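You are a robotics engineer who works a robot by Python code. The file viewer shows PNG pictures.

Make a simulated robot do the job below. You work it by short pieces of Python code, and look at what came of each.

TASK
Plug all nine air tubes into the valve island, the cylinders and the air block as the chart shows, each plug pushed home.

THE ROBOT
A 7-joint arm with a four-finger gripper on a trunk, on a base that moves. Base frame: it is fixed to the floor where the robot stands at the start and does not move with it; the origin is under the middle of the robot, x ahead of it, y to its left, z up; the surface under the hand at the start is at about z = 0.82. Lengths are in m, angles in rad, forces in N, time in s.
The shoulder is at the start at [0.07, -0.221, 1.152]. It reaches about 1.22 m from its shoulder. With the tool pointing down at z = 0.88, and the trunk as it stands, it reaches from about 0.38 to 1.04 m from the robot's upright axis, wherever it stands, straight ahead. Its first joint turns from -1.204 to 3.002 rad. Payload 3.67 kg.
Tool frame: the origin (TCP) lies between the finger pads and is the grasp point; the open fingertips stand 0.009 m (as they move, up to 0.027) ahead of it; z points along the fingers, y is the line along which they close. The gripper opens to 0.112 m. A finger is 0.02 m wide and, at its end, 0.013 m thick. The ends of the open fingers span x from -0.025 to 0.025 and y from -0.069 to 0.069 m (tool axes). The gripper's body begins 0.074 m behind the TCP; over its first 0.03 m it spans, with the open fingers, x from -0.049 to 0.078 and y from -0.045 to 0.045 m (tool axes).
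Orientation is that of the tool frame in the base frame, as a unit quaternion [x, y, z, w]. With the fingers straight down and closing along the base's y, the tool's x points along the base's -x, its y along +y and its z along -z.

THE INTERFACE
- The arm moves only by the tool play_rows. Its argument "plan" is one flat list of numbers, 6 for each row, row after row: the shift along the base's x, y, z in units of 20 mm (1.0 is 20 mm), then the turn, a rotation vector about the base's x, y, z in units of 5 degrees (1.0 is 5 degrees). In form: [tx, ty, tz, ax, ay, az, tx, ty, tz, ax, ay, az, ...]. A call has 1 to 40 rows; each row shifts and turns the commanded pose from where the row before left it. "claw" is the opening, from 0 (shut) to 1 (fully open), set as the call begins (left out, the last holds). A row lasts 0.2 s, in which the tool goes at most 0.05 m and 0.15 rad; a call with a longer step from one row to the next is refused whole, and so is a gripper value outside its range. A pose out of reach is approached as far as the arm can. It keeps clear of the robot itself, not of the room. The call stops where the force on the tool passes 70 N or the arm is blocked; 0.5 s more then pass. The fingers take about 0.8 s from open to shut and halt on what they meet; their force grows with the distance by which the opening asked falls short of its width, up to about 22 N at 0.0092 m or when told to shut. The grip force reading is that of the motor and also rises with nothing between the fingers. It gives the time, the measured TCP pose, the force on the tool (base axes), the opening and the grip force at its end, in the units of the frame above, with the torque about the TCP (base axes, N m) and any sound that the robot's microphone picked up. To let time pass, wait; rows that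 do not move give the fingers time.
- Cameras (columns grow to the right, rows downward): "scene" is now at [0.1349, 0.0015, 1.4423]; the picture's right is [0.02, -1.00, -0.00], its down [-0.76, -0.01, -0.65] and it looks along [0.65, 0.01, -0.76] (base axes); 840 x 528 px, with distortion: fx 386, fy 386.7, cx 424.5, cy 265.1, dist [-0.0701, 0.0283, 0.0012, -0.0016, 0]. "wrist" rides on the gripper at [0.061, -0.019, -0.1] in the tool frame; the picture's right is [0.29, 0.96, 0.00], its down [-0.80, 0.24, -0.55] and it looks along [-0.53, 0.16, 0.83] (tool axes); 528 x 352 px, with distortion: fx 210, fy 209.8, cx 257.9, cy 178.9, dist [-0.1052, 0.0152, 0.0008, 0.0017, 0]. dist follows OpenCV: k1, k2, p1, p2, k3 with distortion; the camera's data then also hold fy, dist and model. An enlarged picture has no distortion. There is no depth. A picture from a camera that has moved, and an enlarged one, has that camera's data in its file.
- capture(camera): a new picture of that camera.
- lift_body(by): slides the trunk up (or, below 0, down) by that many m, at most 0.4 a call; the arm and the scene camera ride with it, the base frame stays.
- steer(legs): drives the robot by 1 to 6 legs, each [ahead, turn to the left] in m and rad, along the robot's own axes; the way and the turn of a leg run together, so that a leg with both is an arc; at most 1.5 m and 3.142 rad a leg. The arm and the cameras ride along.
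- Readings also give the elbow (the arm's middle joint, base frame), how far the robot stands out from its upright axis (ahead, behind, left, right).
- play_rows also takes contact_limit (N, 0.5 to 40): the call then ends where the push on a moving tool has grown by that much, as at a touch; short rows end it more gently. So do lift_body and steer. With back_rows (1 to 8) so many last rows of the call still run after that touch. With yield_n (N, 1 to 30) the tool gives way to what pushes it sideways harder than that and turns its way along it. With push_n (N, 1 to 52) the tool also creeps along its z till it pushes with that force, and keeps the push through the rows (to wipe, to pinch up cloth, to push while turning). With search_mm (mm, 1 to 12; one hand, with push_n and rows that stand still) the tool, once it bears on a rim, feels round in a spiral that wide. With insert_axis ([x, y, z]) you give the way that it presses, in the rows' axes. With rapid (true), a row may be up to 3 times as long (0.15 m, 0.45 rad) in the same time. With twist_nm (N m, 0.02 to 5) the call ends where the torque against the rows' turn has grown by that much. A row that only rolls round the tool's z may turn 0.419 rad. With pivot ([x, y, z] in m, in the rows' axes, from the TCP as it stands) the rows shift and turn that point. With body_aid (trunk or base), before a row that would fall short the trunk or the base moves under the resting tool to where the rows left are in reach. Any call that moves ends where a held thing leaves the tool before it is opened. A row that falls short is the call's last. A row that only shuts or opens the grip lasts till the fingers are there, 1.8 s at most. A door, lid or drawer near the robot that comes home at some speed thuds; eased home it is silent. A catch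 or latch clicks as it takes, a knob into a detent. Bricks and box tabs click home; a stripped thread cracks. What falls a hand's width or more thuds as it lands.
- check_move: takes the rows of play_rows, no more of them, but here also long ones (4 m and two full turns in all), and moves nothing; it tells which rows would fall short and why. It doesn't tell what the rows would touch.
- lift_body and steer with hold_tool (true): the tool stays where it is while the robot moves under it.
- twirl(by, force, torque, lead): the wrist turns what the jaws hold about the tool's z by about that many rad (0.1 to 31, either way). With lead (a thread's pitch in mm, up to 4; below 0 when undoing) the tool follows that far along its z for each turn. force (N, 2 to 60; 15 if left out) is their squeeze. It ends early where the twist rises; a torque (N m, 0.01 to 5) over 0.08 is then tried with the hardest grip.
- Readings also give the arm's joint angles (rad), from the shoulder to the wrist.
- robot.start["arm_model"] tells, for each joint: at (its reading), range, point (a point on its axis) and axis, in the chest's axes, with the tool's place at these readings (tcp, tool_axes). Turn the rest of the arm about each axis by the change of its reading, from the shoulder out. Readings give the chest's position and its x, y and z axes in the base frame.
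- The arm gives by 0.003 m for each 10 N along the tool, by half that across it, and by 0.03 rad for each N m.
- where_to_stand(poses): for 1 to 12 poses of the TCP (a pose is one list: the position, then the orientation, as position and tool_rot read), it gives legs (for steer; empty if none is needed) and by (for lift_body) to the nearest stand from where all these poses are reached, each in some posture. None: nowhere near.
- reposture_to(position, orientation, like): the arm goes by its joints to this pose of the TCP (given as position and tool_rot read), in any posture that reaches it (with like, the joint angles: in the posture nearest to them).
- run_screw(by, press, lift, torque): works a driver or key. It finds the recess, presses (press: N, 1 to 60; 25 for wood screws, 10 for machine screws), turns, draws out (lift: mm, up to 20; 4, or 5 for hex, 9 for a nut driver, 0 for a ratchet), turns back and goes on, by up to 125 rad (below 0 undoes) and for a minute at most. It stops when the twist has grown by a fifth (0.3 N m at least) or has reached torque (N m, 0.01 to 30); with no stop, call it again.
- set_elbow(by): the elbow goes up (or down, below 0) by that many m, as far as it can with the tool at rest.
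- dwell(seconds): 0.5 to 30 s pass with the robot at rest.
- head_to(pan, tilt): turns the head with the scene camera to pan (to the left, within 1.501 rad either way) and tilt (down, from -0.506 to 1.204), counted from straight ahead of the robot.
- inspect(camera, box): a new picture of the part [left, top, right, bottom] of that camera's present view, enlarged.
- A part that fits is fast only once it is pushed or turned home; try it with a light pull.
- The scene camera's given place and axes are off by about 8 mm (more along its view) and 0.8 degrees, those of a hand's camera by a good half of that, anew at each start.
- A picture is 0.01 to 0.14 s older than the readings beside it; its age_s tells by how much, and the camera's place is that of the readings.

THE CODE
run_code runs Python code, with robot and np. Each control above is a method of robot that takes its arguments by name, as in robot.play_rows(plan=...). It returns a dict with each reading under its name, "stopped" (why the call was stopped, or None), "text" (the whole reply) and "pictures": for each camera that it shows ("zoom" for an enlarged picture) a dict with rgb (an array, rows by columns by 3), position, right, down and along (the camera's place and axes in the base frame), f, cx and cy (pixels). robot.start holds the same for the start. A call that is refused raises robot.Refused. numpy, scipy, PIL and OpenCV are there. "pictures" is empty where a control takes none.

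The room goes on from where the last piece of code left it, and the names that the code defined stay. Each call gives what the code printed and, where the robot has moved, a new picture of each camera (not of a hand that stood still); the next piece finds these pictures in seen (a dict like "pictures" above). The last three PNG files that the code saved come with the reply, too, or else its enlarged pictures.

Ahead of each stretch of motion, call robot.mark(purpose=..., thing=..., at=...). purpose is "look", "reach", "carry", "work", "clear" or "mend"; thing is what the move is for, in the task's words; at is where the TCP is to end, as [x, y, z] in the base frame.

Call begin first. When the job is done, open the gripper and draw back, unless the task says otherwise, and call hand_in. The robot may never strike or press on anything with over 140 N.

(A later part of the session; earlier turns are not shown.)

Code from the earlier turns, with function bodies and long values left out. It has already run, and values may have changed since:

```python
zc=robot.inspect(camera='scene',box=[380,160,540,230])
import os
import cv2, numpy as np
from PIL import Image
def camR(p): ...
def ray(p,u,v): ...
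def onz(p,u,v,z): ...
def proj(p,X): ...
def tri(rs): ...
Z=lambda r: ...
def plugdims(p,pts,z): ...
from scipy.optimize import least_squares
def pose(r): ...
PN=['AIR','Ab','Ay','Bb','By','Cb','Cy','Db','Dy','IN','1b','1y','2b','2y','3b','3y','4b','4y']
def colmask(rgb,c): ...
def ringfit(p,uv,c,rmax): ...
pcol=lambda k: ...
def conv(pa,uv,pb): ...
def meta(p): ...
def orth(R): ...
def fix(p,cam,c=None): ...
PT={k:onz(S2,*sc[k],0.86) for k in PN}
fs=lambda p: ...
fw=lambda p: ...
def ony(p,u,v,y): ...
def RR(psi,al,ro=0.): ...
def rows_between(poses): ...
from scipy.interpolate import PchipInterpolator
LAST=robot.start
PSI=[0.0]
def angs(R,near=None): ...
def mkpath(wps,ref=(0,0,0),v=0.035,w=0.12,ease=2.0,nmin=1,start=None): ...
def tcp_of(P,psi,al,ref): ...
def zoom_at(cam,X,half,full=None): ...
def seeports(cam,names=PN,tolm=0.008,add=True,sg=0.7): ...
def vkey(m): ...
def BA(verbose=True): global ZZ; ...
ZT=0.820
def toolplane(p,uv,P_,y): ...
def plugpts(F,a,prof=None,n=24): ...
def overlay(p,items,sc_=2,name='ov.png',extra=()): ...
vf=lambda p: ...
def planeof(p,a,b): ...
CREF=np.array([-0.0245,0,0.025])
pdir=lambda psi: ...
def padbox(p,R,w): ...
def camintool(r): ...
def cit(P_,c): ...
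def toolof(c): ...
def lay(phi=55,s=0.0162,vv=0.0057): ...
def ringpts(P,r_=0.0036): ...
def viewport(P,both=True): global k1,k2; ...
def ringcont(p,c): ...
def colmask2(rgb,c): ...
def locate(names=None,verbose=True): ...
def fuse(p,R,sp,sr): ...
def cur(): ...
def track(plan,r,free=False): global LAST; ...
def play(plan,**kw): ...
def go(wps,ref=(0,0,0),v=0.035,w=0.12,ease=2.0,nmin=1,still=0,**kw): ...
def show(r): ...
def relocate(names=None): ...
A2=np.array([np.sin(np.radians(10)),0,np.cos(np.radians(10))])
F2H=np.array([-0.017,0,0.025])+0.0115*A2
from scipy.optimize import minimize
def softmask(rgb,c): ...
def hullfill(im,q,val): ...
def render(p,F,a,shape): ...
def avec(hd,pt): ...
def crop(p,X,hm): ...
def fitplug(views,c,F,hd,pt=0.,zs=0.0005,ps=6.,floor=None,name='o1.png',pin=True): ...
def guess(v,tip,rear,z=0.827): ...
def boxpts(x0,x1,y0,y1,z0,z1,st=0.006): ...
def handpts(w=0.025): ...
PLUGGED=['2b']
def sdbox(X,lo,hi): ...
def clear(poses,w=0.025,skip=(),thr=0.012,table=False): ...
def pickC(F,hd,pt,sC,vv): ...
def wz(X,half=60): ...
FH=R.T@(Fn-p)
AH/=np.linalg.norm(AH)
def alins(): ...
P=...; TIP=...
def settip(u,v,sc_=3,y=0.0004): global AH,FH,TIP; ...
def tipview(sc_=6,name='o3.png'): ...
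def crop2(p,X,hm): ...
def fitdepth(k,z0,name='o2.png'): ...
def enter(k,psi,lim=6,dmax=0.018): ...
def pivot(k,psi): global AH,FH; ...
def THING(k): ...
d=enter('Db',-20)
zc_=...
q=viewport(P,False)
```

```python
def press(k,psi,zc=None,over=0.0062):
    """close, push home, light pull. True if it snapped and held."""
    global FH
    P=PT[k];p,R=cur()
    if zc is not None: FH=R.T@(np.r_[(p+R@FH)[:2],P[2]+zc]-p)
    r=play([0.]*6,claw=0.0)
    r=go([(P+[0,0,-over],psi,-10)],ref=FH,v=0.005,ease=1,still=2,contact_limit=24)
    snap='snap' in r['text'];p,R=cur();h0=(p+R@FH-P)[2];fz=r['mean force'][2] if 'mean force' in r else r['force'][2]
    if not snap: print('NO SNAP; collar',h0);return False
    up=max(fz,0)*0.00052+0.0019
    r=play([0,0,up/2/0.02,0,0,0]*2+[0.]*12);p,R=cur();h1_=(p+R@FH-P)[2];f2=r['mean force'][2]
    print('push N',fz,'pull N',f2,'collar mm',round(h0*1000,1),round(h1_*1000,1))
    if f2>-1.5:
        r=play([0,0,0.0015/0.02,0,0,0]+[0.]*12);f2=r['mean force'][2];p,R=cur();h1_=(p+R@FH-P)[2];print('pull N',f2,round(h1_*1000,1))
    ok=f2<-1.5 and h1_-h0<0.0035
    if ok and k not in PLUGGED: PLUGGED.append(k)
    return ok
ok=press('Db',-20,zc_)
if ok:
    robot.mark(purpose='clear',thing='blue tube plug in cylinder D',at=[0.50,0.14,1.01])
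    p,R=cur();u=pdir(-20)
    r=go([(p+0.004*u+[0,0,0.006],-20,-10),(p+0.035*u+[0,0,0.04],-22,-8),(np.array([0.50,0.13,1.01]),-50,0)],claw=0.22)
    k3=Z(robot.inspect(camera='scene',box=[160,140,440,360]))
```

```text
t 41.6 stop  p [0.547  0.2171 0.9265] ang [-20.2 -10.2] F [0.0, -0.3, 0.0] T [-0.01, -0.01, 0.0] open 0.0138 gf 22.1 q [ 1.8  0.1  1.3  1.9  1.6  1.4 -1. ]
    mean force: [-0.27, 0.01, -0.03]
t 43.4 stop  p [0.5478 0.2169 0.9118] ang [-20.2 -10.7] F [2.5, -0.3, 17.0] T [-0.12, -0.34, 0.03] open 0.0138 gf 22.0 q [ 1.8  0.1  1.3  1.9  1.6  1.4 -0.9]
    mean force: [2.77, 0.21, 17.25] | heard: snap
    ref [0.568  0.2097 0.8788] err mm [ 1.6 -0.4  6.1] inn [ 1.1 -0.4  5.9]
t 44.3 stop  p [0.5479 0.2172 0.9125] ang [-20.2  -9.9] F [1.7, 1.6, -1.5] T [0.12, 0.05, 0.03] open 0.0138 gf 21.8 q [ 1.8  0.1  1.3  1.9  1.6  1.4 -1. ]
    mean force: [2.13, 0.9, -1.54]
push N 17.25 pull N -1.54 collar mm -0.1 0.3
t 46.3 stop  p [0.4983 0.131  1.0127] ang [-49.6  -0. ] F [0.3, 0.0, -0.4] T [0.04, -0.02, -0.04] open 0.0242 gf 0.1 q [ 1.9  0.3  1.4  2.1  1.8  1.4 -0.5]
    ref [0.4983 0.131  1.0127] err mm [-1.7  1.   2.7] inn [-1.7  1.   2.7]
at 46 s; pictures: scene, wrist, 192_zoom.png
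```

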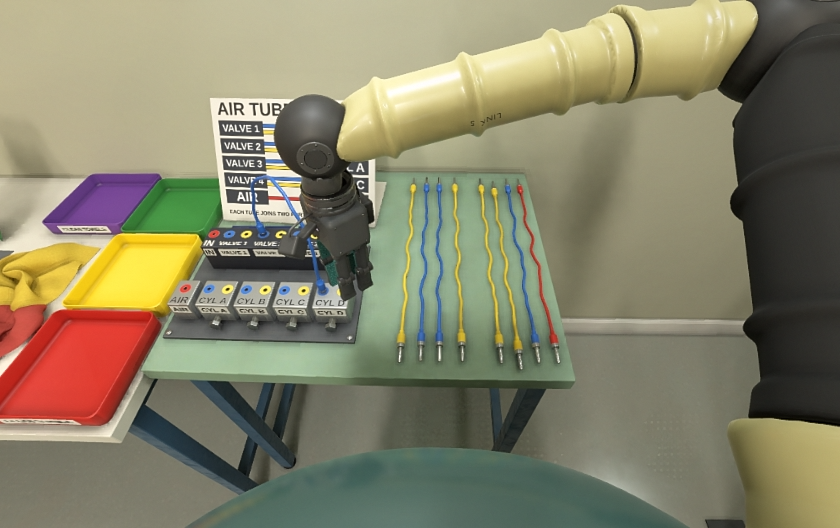

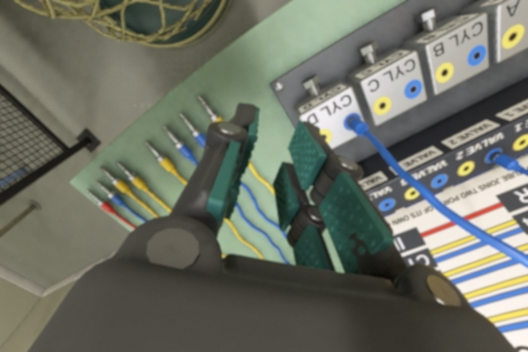

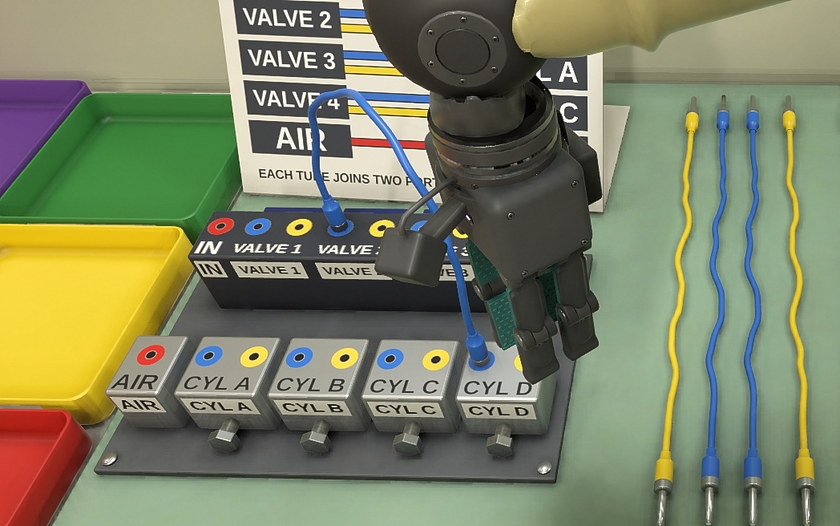

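```python
COL='bybbyyybr';FAR={};NEAR={}
Cf=fs(Z(zc));fart=[(79,179),(177,180),(244,177),(308,177),(388,177),(522,181),(589,196),(659,181),(721,182)]
for i in range(1,9):
    FAR[i]=onz(Cf,*fart[i],0.827)-[0.029,0,0];NEAR[i]=PT['nt%d'%i]+[0.029,0,0];print(i,COL[i],FAR[i],NEAR[i])
robot.mark(purpose='reach',thing='far plug of first yellow tube',at=tcp_of(FAR[1]-[0.0162,0,0.006],-180,55,CREF))
r=go([((0.58,0.06,1.01),-80,8),((0.70,0.045,0.99),-118,24)])
k3=Z(robot.inspect(camera='scene',box=[200,140,400,330]));Image.fromarray(k3['rgb']).save('o1.png')
```

```text
1 y [0.9632 0.0588 0.827 ] [0.4814 0.0611 0.8271]
2 b [0.9664 0.0241 0.827 ] [0.485  0.024  0.8269]
3 b [ 0.967  -0.0091  0.827 ] [ 0.4854 -0.0094  0.8269]
4 y [ 0.9677 -0.0507  0.827 ] [ 0.4857 -0.0506  0.8269]
5 y [ 0.9654 -0.1199  0.827 ] [ 0.4835 -0.1203  0.8268]
6 y [ 0.9531 -0.1534  0.827 ] [ 0.4718 -0.1533  0.8269]
7 b [ 0.9667 -0.1908  0.827 ] [ 0.486  -0.1874  0.8269]
8 r [ 0.9664 -0.2227  0.827 ] [ 0.4857 -0.2227  0.8268]
t 49.2 stop  p [0.7    0.0445 0.9912] ang [-118.    23.8] F [-0.5, -0.1, 0.2] T [0.0, 0.01, -0.02] open 0.0242 gf 0.1 q [1.8 0.6 1.3 2.  1.6 1.  0.3]
    ref [0.7    0.0445 0.9912] err mm [ 0.  -0.5  1.2] inn [ 0.  -0.7  1.8]
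at 49 s; pictures: scene, wrist, o1.png
```

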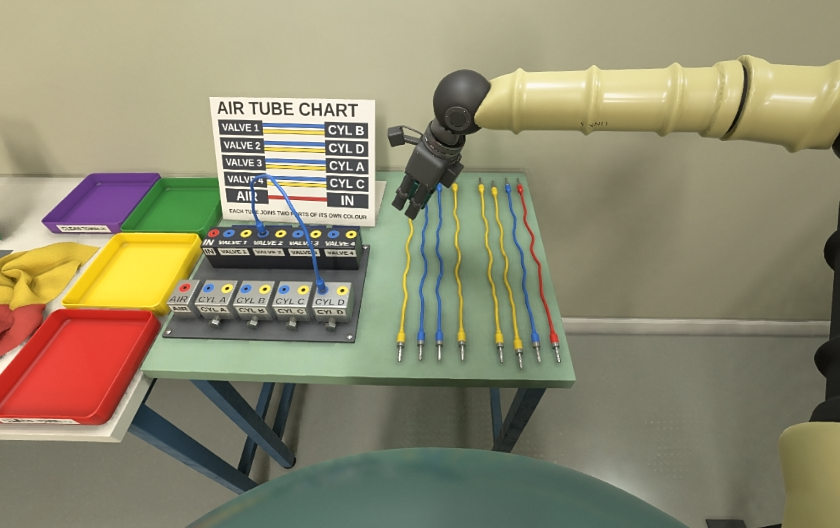

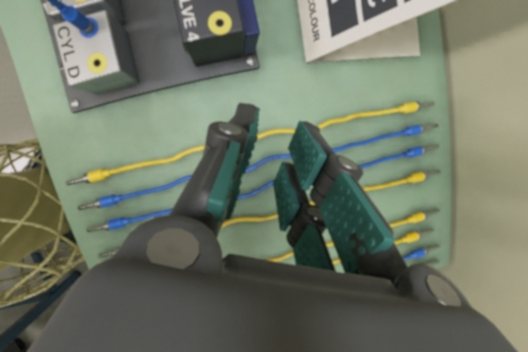

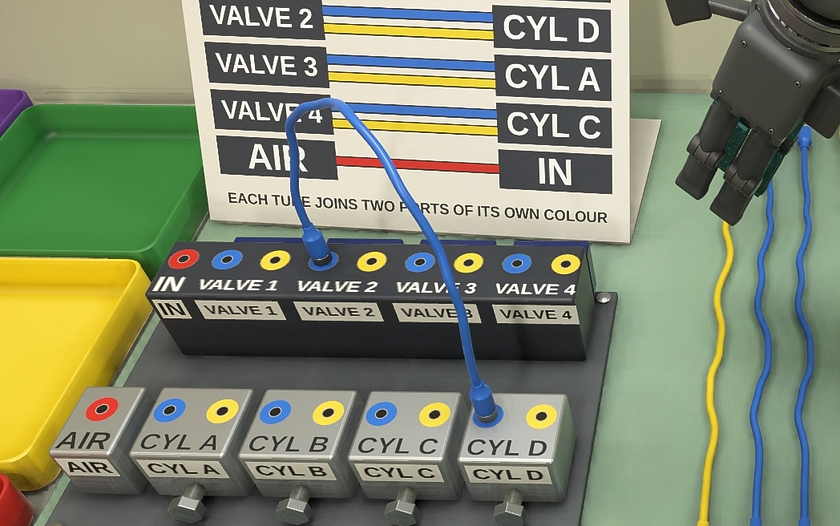

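```python
def archfit(v,pix,ka,kb,L=0.425,bias=0.03):
    pix=np.array(pix,float);s_=np.r_[0,np.cumsum(np.linalg.norm(np.diff(pix,axis=0),axis=1))];f=PchipInterpolator(s_,pix);pp=f(np.linspace(0,s_[-1],30))
    D=np.array([ray(v,*q_)[1] for q_ in pp]);o=v['position'];a,b=PT[ka]+[0,0,.034],PT[kb]+[0,0,.034]
    t0=np.linspace(np.linalg.norm(a-o),np.linalg.norm(b-o),30)+bias*np.sin(np.linspace(0,np.pi,30))
    def res(t):
        X=np.vstack([a-[0,0,.01],a,(o+D*t[:,None])[1:-1],b,b-[0,0,.01]]);e=np.diff(X,axis=0);l=np.linalg.norm(e,axis=1);T=e/l[:,None]
        return np.r_[(np.diff(T,axis=0)/np.sqrt((l[1:]+l[:-1])/2)[:,None]).ravel(),(l.sum()-.02-L)/0.001]
    s=least_squares(res,t0);return (o+D*s.x[:,None]),s.cost
for b_ in(0.04,-0.06):
    X,c=archfit(fs(k3),[(307,225),(296,190),(292,140),(298,113),(328,101),(360,128),(400,190),(440,255),(462,320),(477,383)],'2b','Db',bias=b_);print(c,'\n',X[2:-2:3])
def pregrasp_far(i,phi=55):
    F=FAR[i];Ct=F-[0.0165,0,0];Ct[2]=ZT+0.0005
    return Ct,[(np.array([0.86,F[1]-0.004,0.895]),-168,49),(Ct+[-0.007,0,0.022],-180,phi)]
Ct,wps=pregrasp_far(1);print(clear(mkpath(wps+[(Ct,-180,55)],CREF)[0],thr=0.03))
r=go(wps,ref=CREF)
k1=wz(FAR[1]);Fn,hd,pt=fitplug([k1],'y',FAR[1],0,0,ps=1,zs=0.0003,pin=False);print((Fn-FAR[1])*1000)
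```

```text
70.40032898844045 
 [[0.7005 0.3587 0.9613]
 [0.7189 0.358  0.9904]
 [0.7546 0.353  0.9995]
 [0.7745 0.3356 0.9717]
 [0.7582 0.3161 0.9472]
 [0.7187 0.2885 0.9393]
 [0.6587 0.251  0.9536]
 [0.6125 0.2272 0.9562]
 [0.5831 0.2148 0.9424]]
17.03345611995478 
 [[0.6956 0.3557 0.9654]
 [0.6909 0.3412 1.0121]
 [0.6656 0.3036 1.0631]
 [0.6245 0.259  1.0821]
 [0.6008 0.2385 1.0721]
 [0.5848 0.2243 1.0544]
 [0.5753 0.2123 1.0312]
 [0.5686 0.2071 1.0007]
 [0.566  0.2069 0.9613]]
{('link', 'table'): (0.0239, 14)}
t 52.3 stop  p [0.9336 0.0585 0.8766] ang [-180.    55.2] F [-0.3, -0.3, -0.3] T [-0.01, 0.0, -0.03] open 0.0242 gf 0.1 q [1.6 0.4 1.3 1.6 0.5 1.2 1.6]
    ref [0.9401 0.0586 0.8422] err mm [ 0.4 -0.2 -0.3] inn [ 0.5 -0.5 -0.5]
plug F [0.9638 0.0597 0.8268] heading -1.0 pitch 0.1 cost -359
[ 0.5947  0.8961 -0.2109]
at 52 s; pictures: scene, wrist, o1.png
```

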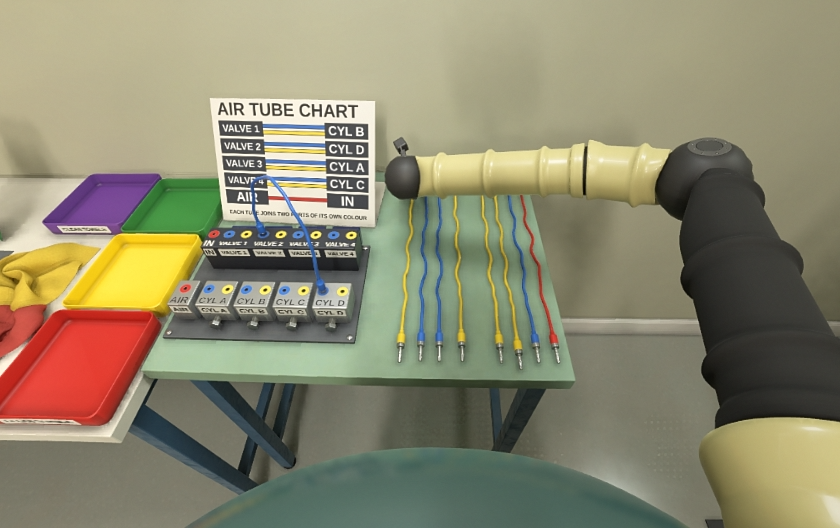

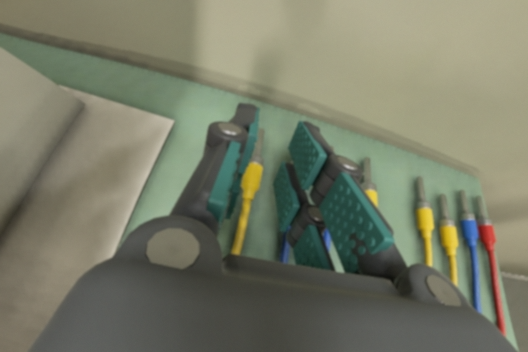

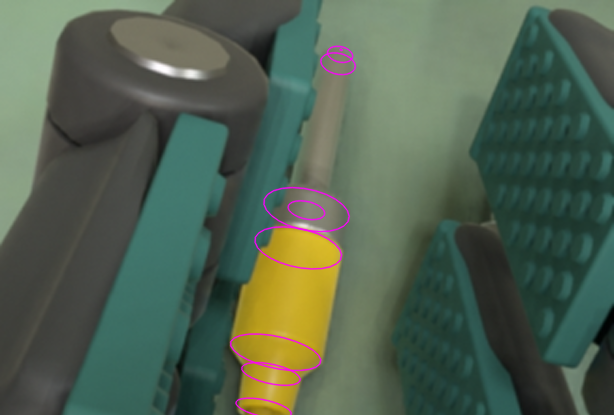

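```python
def grab_flat(F,hd,phi=55,psi=None):
    global FH,AH,TIP
    psi=hd+180+360*np.round((PSI[0]-hd-180)/360) if psi is None else psi
    sC=0.0245-0.0057*np.tan(np.radians(phi));Ct=F-sC*avec(hd,0);Ct[2]=F[2]-0.007
    r=go([(Ct+[0,0,0.008],psi,phi),(Ct+[0,0,-0.002],psi,phi)],ref=CREF,v=0.005,ease=1,contact_limit=2.5)
    p,R=cur();C=p+R@CREF;FH,AH=lay(phi,(F-C)@avec(hd,0));FH[1]=0.0004;TIP=FH+0.032*AH;print('C',C,'FH',FH)
    r=play([0.]*6,claw=0.0);return 0.012<r['opening']<0.015
P=PT['2y'].copy();FHn,AHn=lay()
wps=[(Fn+[0.028,0,0.035],-180,50),(np.array([0.905,0.085,0.955]),-195,20),(np.array([0.79,0.17,0.975]),-222,-12),(P+[0.018,-0.05,0.03],-242,-32),(P+[0,0,0.007],-245,-35)]
st=(Fn-RR(-180,55)@FHn,RR(-180,55));ps,_=mkpath(wps,FHn+0.032*AHn,start=st)
print(clear(ps,0.014,thr=0.025));print(np.round([np.linalg.norm(p_+R_@(FHn-0.034*AHn)-[0.515,0.061,0.827]) for p_,R_ in ps],3))
ex=[(PT['2y']+[0,0,0.002]-RR(-245,-10)@F2H,RR(-245,-10))];print(clear(ex,0.024,thr=0.025))
c=robot.check_move(plan=rows_between([cur()]+ps+ex));print(c['text'])
if 'every row' in c['text'] and grab_flat(Fn,0):
    robot.mark(purpose='carry',thing=THING('2y'),at=tcp_of(P+[0,0,0.007],-245,-35,TIP))
    r=go(wps,ref=TIP);p,R=relocate();q=tipview(4)
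```

```text
{('link', 'table'): (0.0245, 0)}
[0.415 0.414 0.413 0.408 0.401 0.393 0.386 0.38  0.374 0.368 0.364 0.361 0.358 0.355 0.352 0.348 0.343 0.337 0.335 0.34  0.346 0.349]
{('finger', 'valve'): (0.0055, 0), ('finger', '2b'): (0.0191, 0)}
every row is in reach
t 54.3 stop stopped in row 7: the force on the tool changed by as much as was aske p [0.941  0.059  0.8561] ang [-180.    54.9] F [0.2, 0.1, 1.1] T [-0.04, 0.02, 0.02] open 0.0242 gf 0.1 q [1.5 0.3 1.3 1.6 0.5 1.1 1.6]
    ref [0.9473 0.059  0.8217] err mm [-0.1 -0.7  3.9] inn [ 0.  -0.7  3.9]
C [0.9473 0.059  0.8217] FH [-0.0104  0.0004  0.0352]
t 54.8 stop  p [0.9411 0.0588 0.8559] ang [-180.    54.8] F [0.8, 1.1, 0.0] T [-0.05, 0.0, 0.0] open 0.0138 gf 21.6 q [1.5 0.3 1.3 1.6 0.5 1.1 1.6]
    mean force: [-0.3, -0.11, 0.79]
t 59.4 stop  p [0.7091 0.2966 0.9608] ang [-245.1  -34.6] F [0.5, 0.2, -0.6] T [0.03, -0.04, -0.06] open 0.0131 gf 21.4 q [1.4 0.1 1.8 1.4 1.8 1.3 2.4]
    ref [0.6969 0.3222 0.9058] err mm [ 0.4  1.1 -0.3] inn [ 0.2  2.1 -0.1]
rings ['4b', '3y', '3b', '2y', 'Db', 'Cy', 'Cb', '1b', 'By', 'IN'] corr mm [-0.5  0.1 -0.6] mrad [ 0.9 -0.6  3.4] r 10.37 rms 0.31
pred [278. 314.] radius px 34.4
at 60 s; pictures: scene, wrist, o3.png
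```

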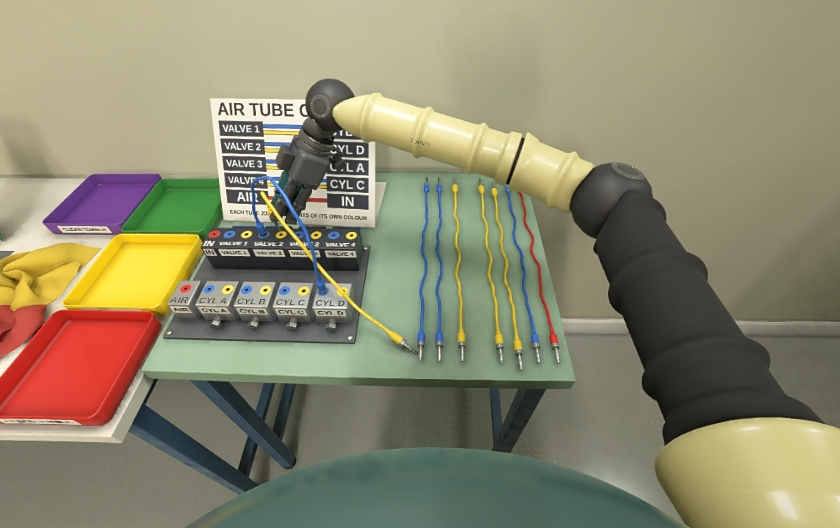

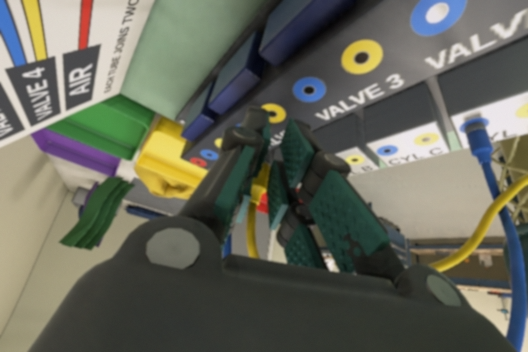

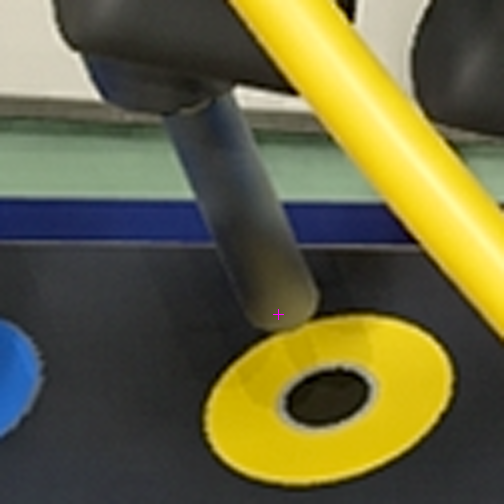

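```python
settip(282,296,4)
def handview(name='o2.png'):
    p,R=cur();X=p+R@(FH+0.003*AH);v=crop2(wz(X,55),X,0.032);overlay(v,[(p+R@FH,R@AH)],sc_=520/v['rgb'].shape[0],name=name)
handview()
k3=Z(robot.inspect(camera='scene',box=[225,165,365,255]));Image.fromarray(k3['rgb']).save('o1.png')
```

```text
grip-to-tip 0.04617160122454844 moved [-0.3 -0.  -2. ]
FH [-0.0112  0.0004  0.0335] alpha -36.1 pin depth free mm 16.6 tip-port [0.7 0.8 8.8]
at 60 s; pictures: o2.png, o1.png
```

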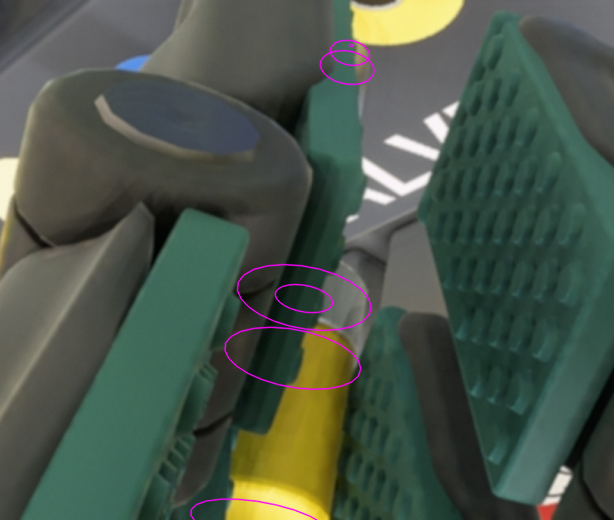

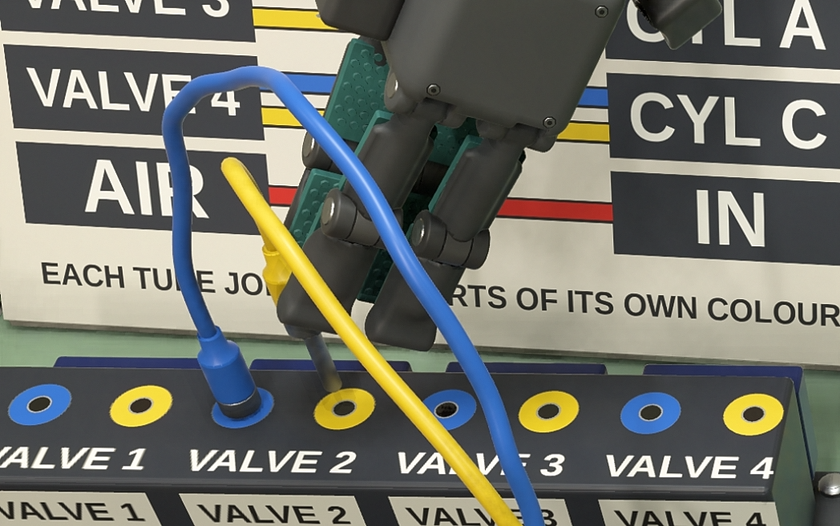

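```python
settip(282,296,4,y=0.0)
def plug_in(k,psi):
    d=enter(k,psi)
    if d<0.007: print('NOT ENTERED');return False
    zc,sc=pivot(k,psi);p,R=cur();ex=(p+R@FH-PT[k])[2]
    if sc>-0.4 or abs(zc-ex)>0.0035: print('DEPTH UNSURE');return False
    return press(k,psi,zc)
def press(k,psi,zc=None,over=0.0058):
    global FH
    P=PT[k];p,R=cur()
    if zc is not None: FH=R.T@(np.r_[(p+R@FH)[:2],P[2]+zc]-p)
    r=play([0.]*6,claw=0.0)
    r=go([(P+[0,0,-over],psi,-10)],ref=FH,v=0.005,ease=1,still=2,contact_limit=24)
    snap='snap' in r['text'];p,R=cur();h0=(p+R@FH-P)[2];fz=r['mean force'][2] if 'mean force' in r else r['force'][2]
    if not snap: print('NO SNAP; collar',h0);return False
    up=max(fz,0)*0.00052+0.0028
    r=play([0,0,up/2/0.02,0,0,0]*2+[0.]*12);p,R=cur();h1_=(p+R@FH-P)[2];f2=r['mean force'][2]
    print('push N',fz,'pull N',f2,'collar mm',round(h0*1000,1),round(h1_*1000,1))
    if f2>-1.5:
        r=play([0,0,0.0015/0.02,0,0,0]+[0.]*12);f2=r['mean force'][2];p,R=cur();h1_=(p+R@FH-P)[2];print('pull N',f2,round(h1_*1000,1))
    ok=f2<-1.5 and h1_-h0<0.0035
    if ok and k not in PLUGGED: PLUGGED.append(k)
    return ok
ok=plug_in('2y',-245);print(ok)
k2=zoom_at('s',np.array([0.48,0.06,0.827]),70);Image.fromarray(k2['rgb']).save('o1.png')
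```

```text
grip-to-tip 0.04833171630830382 moved [ 0.2 -0.4  0.3]
FH [-0.011   0.      0.0338] alpha -36.0 pin depth free mm 17.0 tip-port [1.  1.  8.5]
t 61.8 stop stopped in row 5: the force on the tool changed by as much as was aske p [0.7072 0.2946 0.9501] ang [-245.   -36.1] F [0.7, 0.7, 2.2] T [0.08, -0.03, -0.03] open 0.0131 gf 21.4 q [1.4 0.2 1.8 1.4 1.8 1.3 2.4]
    ref [0.695  0.3207 0.8973] err mm [-1.5 -0.4 12.3] inn [-1.4 -0.4 12.3]
rings ['4b', '3y', '3b', 'Cy', 'Cb', '1b', 'By', 'IN'] corr mm [0.  0.3 0.3] mrad [2.1 1.4 1.3] r 10.32 rms 0.31
tip vs port [-1.8  0.1 -1.5]
NOT ENTERED
False
at 62 s; pictures: scene, wrist, o1.png
```

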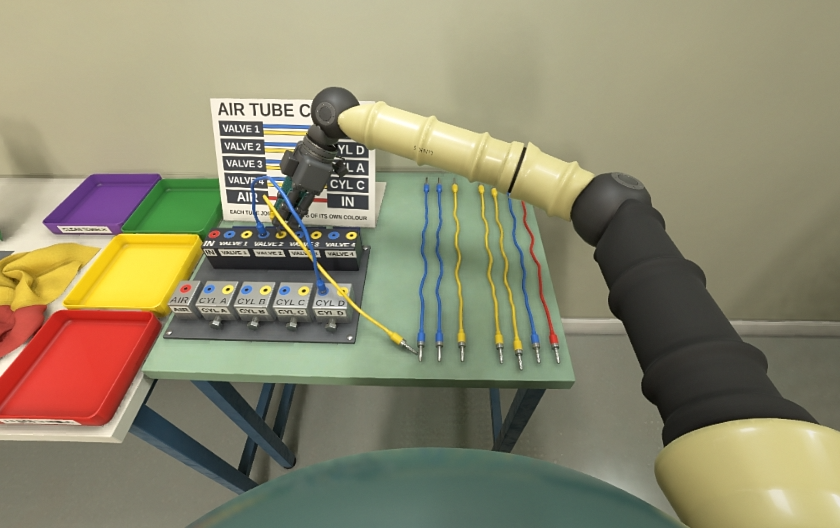

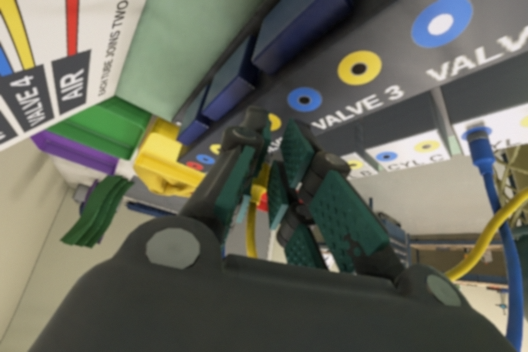

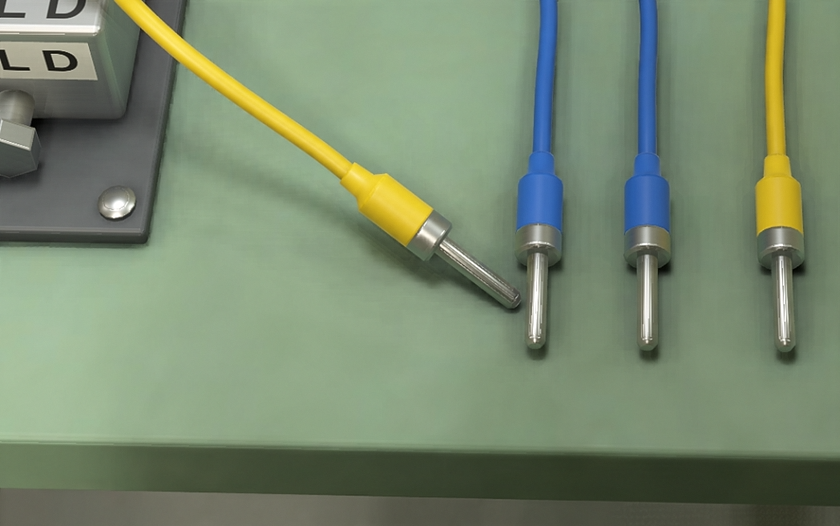

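```python
q=tipview(5);print(proj(q,P)[0]*5+2,[proj(q,P+d_)[0]*5+2 for d_ in([.001,0,0],[0,.001,0],[0,0,.001])])
handview()
print(locate(['3b','3y','4b','4y'])[0],cur()[0],pose(LAST)[0],toolof(robot.capture(camera='wrist')['pictures']['wrist'])[0])
Image.open('o3.png').save('o1.png');Image.open('o2.png').save('o2b.png');os.remove('o2.png');os.remove('o3.png')
```

```text
pred [345. 389.] radius px 42.8
[359.9127 386.7277] [array([363.7784, 376.928 ]), array([345.9023, 386.5374]), array([355.8777, 376.4947])]
rings ['4b', '3y', '3b'] corr mm [0.  0.3 0.4] mrad [ 1.6 -0.1  1.8] r 10.49 rms 0.14
[0.7069 0.2952 0.9505] [0.707  0.2951 0.9503] [0.7076 0.2944 0.9502] [0.7069 0.2948 0.9501]
at 62 s; pictures: o1.png, o2b.png
```

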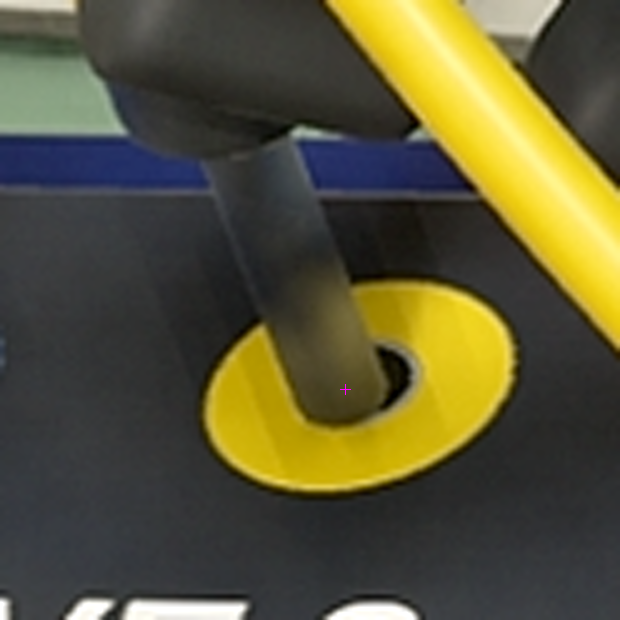

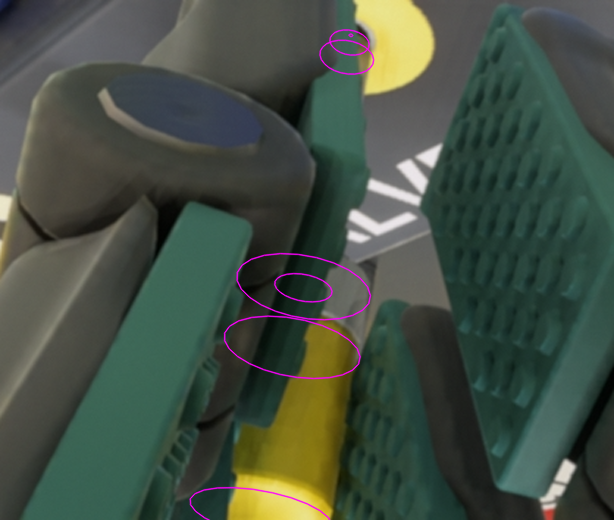

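```python
def enter(k,psi,lim=6,dmax=0.018,z0=0.002,off=(0,0)):
    P=PT[k]+[off[0],off[1],0];al=alins();free=(TIP-np.array([0.0245,0,0.0265]))@AH;dep=min(free-0.002,dmax)
    robot.mark(purpose='work',thing=THING(k),at=tcp_of(P,psi,-10,F2H))
    r=go([(P+[0,0,z0],psi,al),(P+[0,0,-dep],psi,al)],ref=TIP,v=0.004,ease=1,contact_limit=lim)
    p,R=relocate(near(k));e=p+R@TIP-PT[k];print('tip vs port',np.round(e*1000,1));return -e[2]
def near(k): return [n for n in PN if n not in PLUGGED and n!=k and np.linalg.norm(PT[n]-PT[k])<0.17]
def plug_in(k,psi,**kw):
    d=enter(k,psi,**kw)
    if d<0.007: print('NOT ENTERED');return False
    zc,sc=pivot(k,psi);p,R=cur();ex=(p+R@FH-PT[k])[2]
    if sc>-0.4 or abs(zc-ex)>0.0035: print('DEPTH UNSURE');return False
    return press(k,psi,zc)
ok=plug_in('2y',-245,z0=-0.0005,off=(0.0002,-0.0002));print(ok)
k2=fs(zoom_at('s',np.array([0.48,0.06,0.827]),70));Fg,hd=guess(k2,(519,303),(349,175));Fn,hd,pt=fitplug([k2],'y',Fg+[0,0,.001],hd,8,ps=30)
```

```text
t 63.7 stop stopped in row 6: the force on the tool changed by as much as was aske p [0.7109 0.2949 0.9399] ang [-244.9  -36.1] F [-4.3, 0.5, -2.2] T [0.02, 0.14, 0.1] open 0.0131 gf 22.1 q [1.4 0.2 1.8 1.4 1.8 1.2 2.3]
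    ref [0.6986 0.321  0.8871] err mm [1.9 0.1 3.1] inn [2.  0.1 3.1]
rings ['4b', '3y', '3b', 'Cy', 'Cb', '1b', 'By', 'IN'] corr mm [-1.2  0.1  0.3] mrad [ 1.1 -0.2  1.2] r 10.36 rms 0.3
tip vs port [  0.7  -0.7 -11.9]
t 65.3 stop  p [0.7058 0.3012 0.9509] ang [-245.  -10.] F [0.1, 0.3, -0.4] T [0.0, 0.04, 0.0] open 0.0173 gf 0.1 q [1.6 0.  1.6 1.4 1.7 1.4 2.5]
    ref [0.6969 0.3204 0.9348] err mm [ 0.5 -0.7 -0.3] inn [ 1.1 -2.  -0.9]
plug collar above port mm 20.0 score -0.89 expected 19.1
t 65.8 stop  p [0.7059 0.301  0.9508] ang [-245.   -10.1] F [-0.6, -0.6, 0.0] T [-0.01, -0.03, 0.02] open 0.0138 gf 21.3 q [1.6 0.  1.6 1.4 1.7 1.4 2.5]
    mean force: [0.06, -0.21, -0.17]
t 67.8 stop  p [0.7057 0.3006 0.9333] ang [-245.   -10.1] F [-0.4, -3.0, 11.9] T [0.2, 0.07, 0.04] open 0.0138 gf 21.8 q [1.6 0.  1.6 1.4 1.7 1.4 2.5]
    mean force: [-0.68, -3.09, 11.62] | heard: snap
    ref [0.6968 0.3198 0.9015] err mm [ 0.3 -1.3  8.2] inn [ 0.3 -1.4  8.2]
t 68.7 stop  p [0.7061 0.3017 0.9329] ang [-245.   -10.1] F [-1.2, -0.4, 0.0] T [-0.02, 0.05, 0.03] open 0.0138 gf 21.5 q [1.6 0.  1.6 1.4 1.7 1.4 2.5]
    mean force: [-1.53, -0.25, -0.35]
push N 11.62 pull N -0.35 collar mm 2.4 2.0
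t 69.4 stop  p [0.7061 0.3017 0.9339] ang [-244.9  -10. ] F [-1.7, -0.2, -2.5] T [-0.09, -0.01, 0.03] open 0.0138 gf 21.7 q [1.6 0.  1.6 1.4 1.7 1.4 2.5]
    mean force: [-1.43, 0.0, -1.66]
pull N -1.66 3.0
True
len 0.07047650441225956
plug F [0.4858 0.0528 0.8265] heading -117.7 pitch 18.3 cost -401
at 69 s; pictures: scene, wrist, o2.png, o1.png
```

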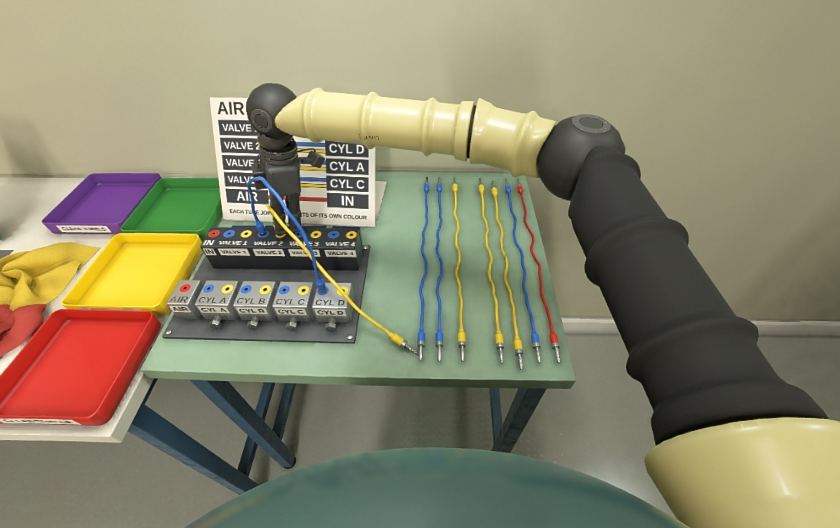

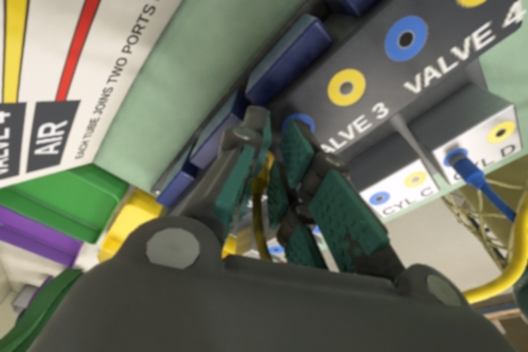

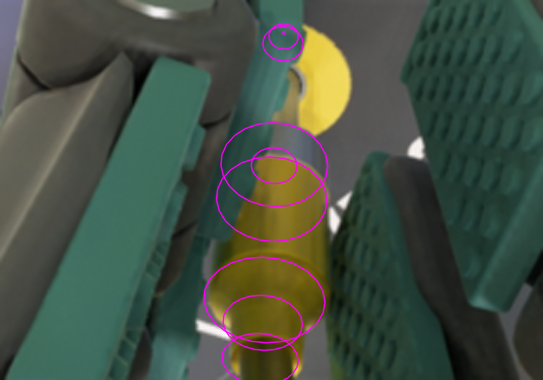

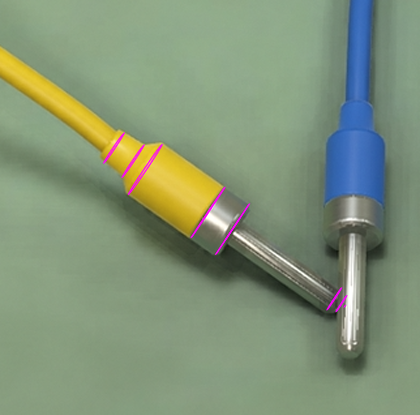

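```python
PINC=0.028;PIN=0.031
PROF=[(-0.031,0.0002),(-0.030,0.0022),(-0.028,0.003),(0,0.003),(0,0.007),(0.007,0.007),(0.025,0.007),(0.0285,0.0045),(0.034,0.0042)]
def settip(u,v,sc_=4,y=0.0002,g=None):
    global FH,AH,TIP
    p,R=cur();t=toolplane(q,((u+.5)/sc_-.5,(v+.5)/sc_-.5),(p,R),y);g=FH-0.018*AH;g[1]=y
    a=t-g;print('grip-to-tip',round(np.linalg.norm(a),4),'moved',np.round((t-(FH+PINC*AH))*1000,1));AH=a/np.linalg.norm(a);FH=t-PINC*AH;TIP=FH+PIN*AH
    print('FH',FH,'alpha',round(alins(),1),'pin depth free mm',round(1000*(TIP-np.array([0.0245,0,0.0265]))@AH,1),'tip-port',np.round((p+R@TIP-P)*1000,1))
def tipview(sc_=4,name='o3.png'):
    p,R=cur();X=p+R@(FH+0.022*AH);z=crop2(fs(zoom_at('s',X,70)),X,0.022)
    im=z['rgb'].astype(float);lo,hi=np.percentile(im,1),np.percentile(im,99);z['rgb']=np.clip(((im-lo)/(hi-lo)).clip(0,1)**0.8*255,0,255).astype(np.uint8)
    im=cv2.resize(z['rgb'],None,fx=sc_,fy=sc_,interpolation=cv2.INTER_CUBIC);rad=0.003*z['f']/((X-z['position'])@z['along'])*sc_
    c=(proj(z,p+R@(FH+PINC*AH))[0]+.5)*sc_-.5;ci=tuple(int(x) for x in np.round(c));cv2.drawMarker(im,ci,(255,0,255),cv2.MARKER_CROSS,10,1);cv2.circle(im,ci,int(round(rad)),(255,0,255),1,cv2.LINE_AA);print('pred',np.round(c),'radius px',round(rad,1))
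    Image.fromarray(im).save(name);return z
def pick_plan(F,hd,pt,phi,psi,sC=0.019,vv=0.008,floor=None):
    a=avec(hd,pt);G_=F-0.018*a;h2=psi+180;a2=avec(h2,pt);v2=avec(h2,pt-90);F2=G_+0.018*a2
    Ct=F2-sC*a2-vv*v2;zmin=(ZT if floor is None else floor)+0.0012
    if Ct[2]<zmin: Ct=Ct+v2*(zmin-Ct[2])/v2[2]
    return Ct,v2,F2,a2
def release(psi,rest,ref=(0,0,0),w=0.14,side=0.03):
    p,R=cur();u=pdir(psi);p=p+R@np.array(ref)
    return [(p+0.003*u+[0,0,0.007],psi,-10),(p+side*u+[0,0,0.045],psi,-8)]+rest
psi=47;phi=40
Ct,vv_,_,_=pick_plan(Fn,hd,pt,phi,psi)
wps=release(-245,[(np.array([0.72,0.17,1.0]),-180,0),(np.array([0.61,0.07,0.98]),-60,12),(np.array([0.515,0.06,0.91]),25,32),(Ct+0.012*vv_+[0,0,0.018],psi,phi)],CREF)
ps,_=mkpath(wps+[(Ct,psi,phi)],CREF,w=0.14);print(len(ps),clear(ps[3:],thr=0.025));c=robot.check_move(plan=rows_between(ps[::2]));print(c['text'])
robot.mark(purpose='reach',thing='second plug of first yellow tube',at=tcp_of(Ct,psi,phi,CREF))
if 'every row' in c['text']:
    r=go(wps,ref=CREF,w=0.14,claw=0.22)
    k1=wz(Fn);k2=fs(zoom_at('s',Fn,70));Fn,hd,pt=fitplug([k2,k1],'y',Fn,hd,pt,ps=40,zs=0.003)
```

```text
43 {('body', 'cyl'): (0.0179, 39)}
every row is in reach
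t 78.5 stop  p [0.4914 0.0657 0.8893] ang [47.  40.1] F [-0.3, 0.4, 0.5] T [0.01, -0.01, -0.01] open 0.0245 gf 0.1 q [ 1.7  0.2  1.2  1.9  2.1  1.7 -2.4]
    ref [0.4931 0.0677 0.8544] err mm [-0.4 -0.   0.1] inn [0.6 0.4 0. ]
plug F [0.4844 0.0525 0.8275] heading -113.9 pitch 16.4 cost -53
at 78 s; pictures: scene, wrist, o1.png
```

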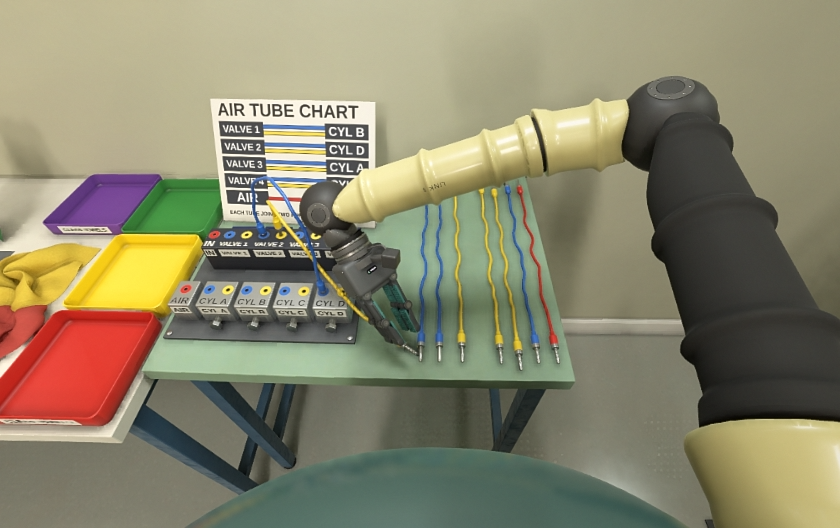

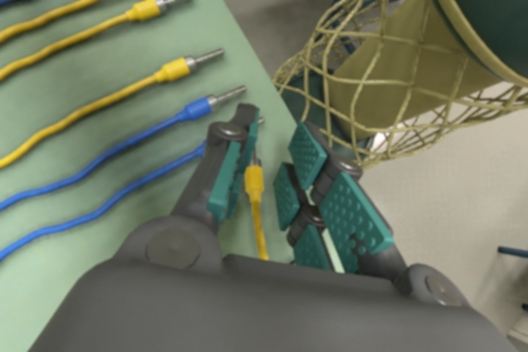

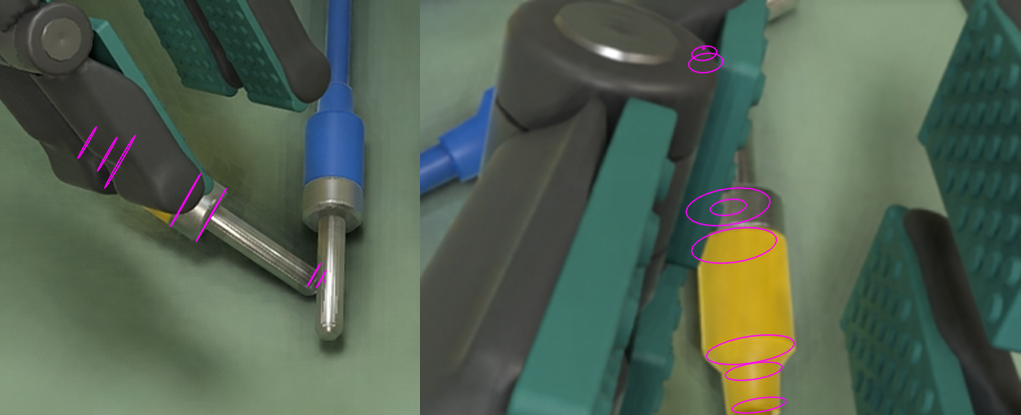

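```python
def handmask(v,shape,X):
    p,R=cur();h=LAST['opening']/2;m=np.zeros(shape,np.uint8);parts=[]
    for s_ in(-1,1):
        for xa,xb in((-.025,-.005),(.005,.025)):
            parts+=[(xa,xb,s_*(h-.0003),s_*(h+.014),-.022,.027),(xa-.001,xb+.001,s_*(h+.001),s_*(h+.023),-.04,-.02),(xa,xb,s_*(h+.001),s_*(h+.025),-.075,-.04)]
    if np.linalg.norm(v['position']-p)>0.25: parts+=[(-.03,.03,-.043,.043,-.18,-.074),(.047,.08,-.038,0,-.13,-.092)]
    for b in parts:
        C=p+np.array([(x,y,z) for x in b[:2] for y in b[2:4] for z in b[4:]])@R.T
        if np.linalg.norm(C.mean(0)-v['position'])<np.linalg.norm(X-v['position'])-0.002 and ((C-v['position'])@v['along']).min()>0.01: hullfill(m,np.clip(proj(v,C),-2000,2000),255)
    return 1-m/255.
def fitplug(views,c,F,hd,pt=0.,zs=0.0005,ps=6.,floor=None,name='o1.png',pin=True,pt0=0.,old=()):
    floor=ZT if floor is None else floor
    vs=[crop(v,F,0.05) for v in list(views)+list(old)];obs=[(softmask(v['rgb'],c),softmask(v['rgb'],'g'),handmask(v,v['rgb'].shape[:2],F-0.012*avec(hd,pt)) if i<len(views) else 1.) for i,v in enumerate(vs)]
    def un(x): a=avec(x[3],x[4]);return x[:3]/1000+0.012*a,a
    def cost(x):
        F_,a=un(x);e=0
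        for v,(oc,og,vis) in zip(vs,obs):
            mc,mm=render(v,F_,a,oc.shape);k=(((F_-v['position'])@v['along'])/v['f']*1000)**2
            e+=k*(vis*mc*(1-2*oc)).sum()+k*(vis*mm*oc).sum()
            if pin: e+=k*0.5*(vis*mm*(2*og-1)).sum()
        low=min(F_[2]-0.007*np.hypot(*a[:2]),F_[2]-0.025*a[2]-0.007*np.hypot(*a[:2]),F_[2]+PINC*a[2]-0.003 if (F_+PINC*a)[0]>0.422 else 9)
        return e+((low-floor)/zs)**2+((x[4]-pt0)/ps)**2
    x=np.r_[(F-0.012*avec(hd,pt))*1000,hd,pt]
    for st in(1.,0.4):
        s=minimize(cost,x,method='Nelder-Mead',options=dict(initial_simplex=x+np.r_[np.zeros((1,5)),np.diag([3,3,1,8,4])*st],xatol=0.05,fatol=0.05,maxfev=500));x=s.x
    F_,a=un(x);print('plug F',F_,'heading',round(x[3],1),'pitch',round(x[4],1),'cost',round(s.fun))
    ims=[]
    for v in vs:
        overlay(v,[(F_,a)],sc_=380/v['rgb'].shape[0],name=name);ims.append(np.array(Image.open(name))[:376])
    Image.fromarray(np.concatenate(ims,1)).save(name)
    return F_,x[3],x[4]
Fn,hd,pt=fitplug([k2,k1],'y',np.array([0.4858,0.0528,0.828]),-118,12,ps=20,zs=0.0007,pt0=12)
```

```text
plug F [0.4855 0.0536 0.8287] heading -120.0 pitch 12.0 cost -39
at 78 s; pictures: o1.png
```

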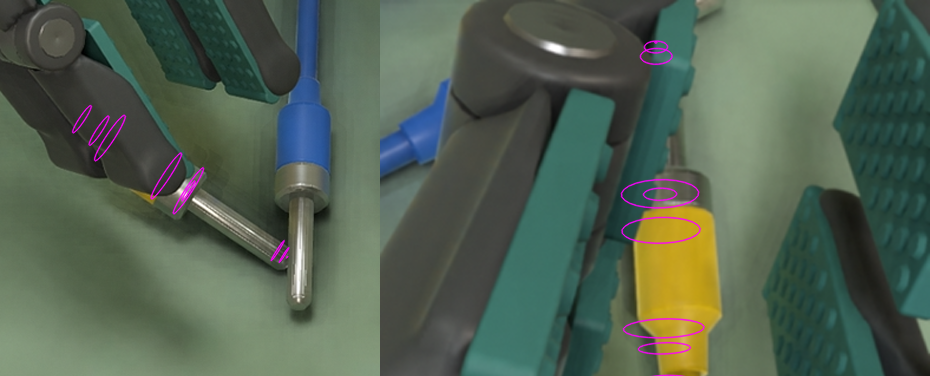

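```python
ims=[]
for v in (k2,k1):
    v=crop(v,Fn,0.05);vis=handmask(v,v['rgb'].shape[:2],Fn);im=np.dstack([softmask(v['rgb'],'y'),softmask(v['rgb'],'g')*0.6,1-vis]);im=cv2.resize((im*255).astype(np.uint8),None,fx=300/im.shape[0],fy=300/im.shape[0]);ims.append(im[:298])
Image.fromarray(np.concatenate(ims,1)).save('o2.png')
```

```text
at 78 s; pictures: o2.png
```

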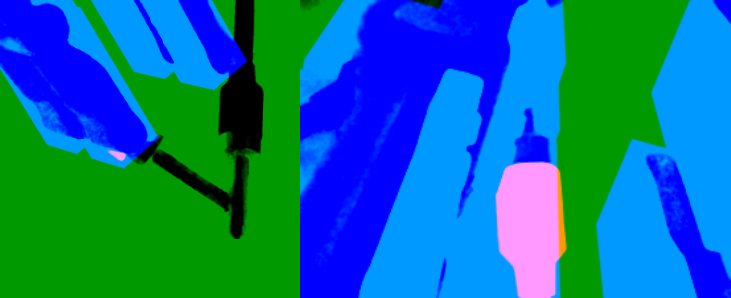

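```python
def handmask(v,shape,X):
    p,R=cur();h=LAST['opening']/2;m=np.zeros(shape,np.uint8);parts=[]
    bx=lambda b:[(x,y,z) for x in b[:2] for y in b[2:4] for z in b[4:]]
    for s_ in(-1,1):
        for xa,xb in((-.025,-.005),(.005,.025)):
            parts+=[bx((xa,xb,s_*(h+.0003),s_*(h+.013),-.02,.026)),bx((xa-.001,xb+.001,s_*(h+.005),s_*(h+.022),-.036,-.02)),bx((xa,xb,s_*(h+.005),s_*(h+.02),-.036,-.036))+bx((xa,xb,s_*.024,s_*.038,-.075,-.075))]
    if np.linalg.norm(v['position']-p)>0.25: parts+=[bx((-.03,.03,-.043,.043,-.18,-.074)),bx((.047,.08,-.038,0,-.13,-.092))]
    for b in parts:
        C=p+np.array(b)@R.T
        if np.linalg.norm(C.mean(0)-v['position'])<np.linalg.norm(X-v['position'])-0.002 and ((C-v['position'])@v['along']).min()>0.01: hullfill(m,np.clip(proj(v,C),-2000,2000),255)
    col=np.max([softmask(v['rgb'],c) for c in 'byr'],0)
    return np.maximum(1-m/255.,col)
Fn,hd,pt=fitplug([k2,k1],'y',np.array([0.484,0.0535,0.828]),-118,12,ps=20,zs=0.001,pt0=12)
```

```text
plug F [0.4835 0.0525 0.8287] heading -116.2 pitch 13.0 cost -436
at 78 s; pictures: o1.png
```

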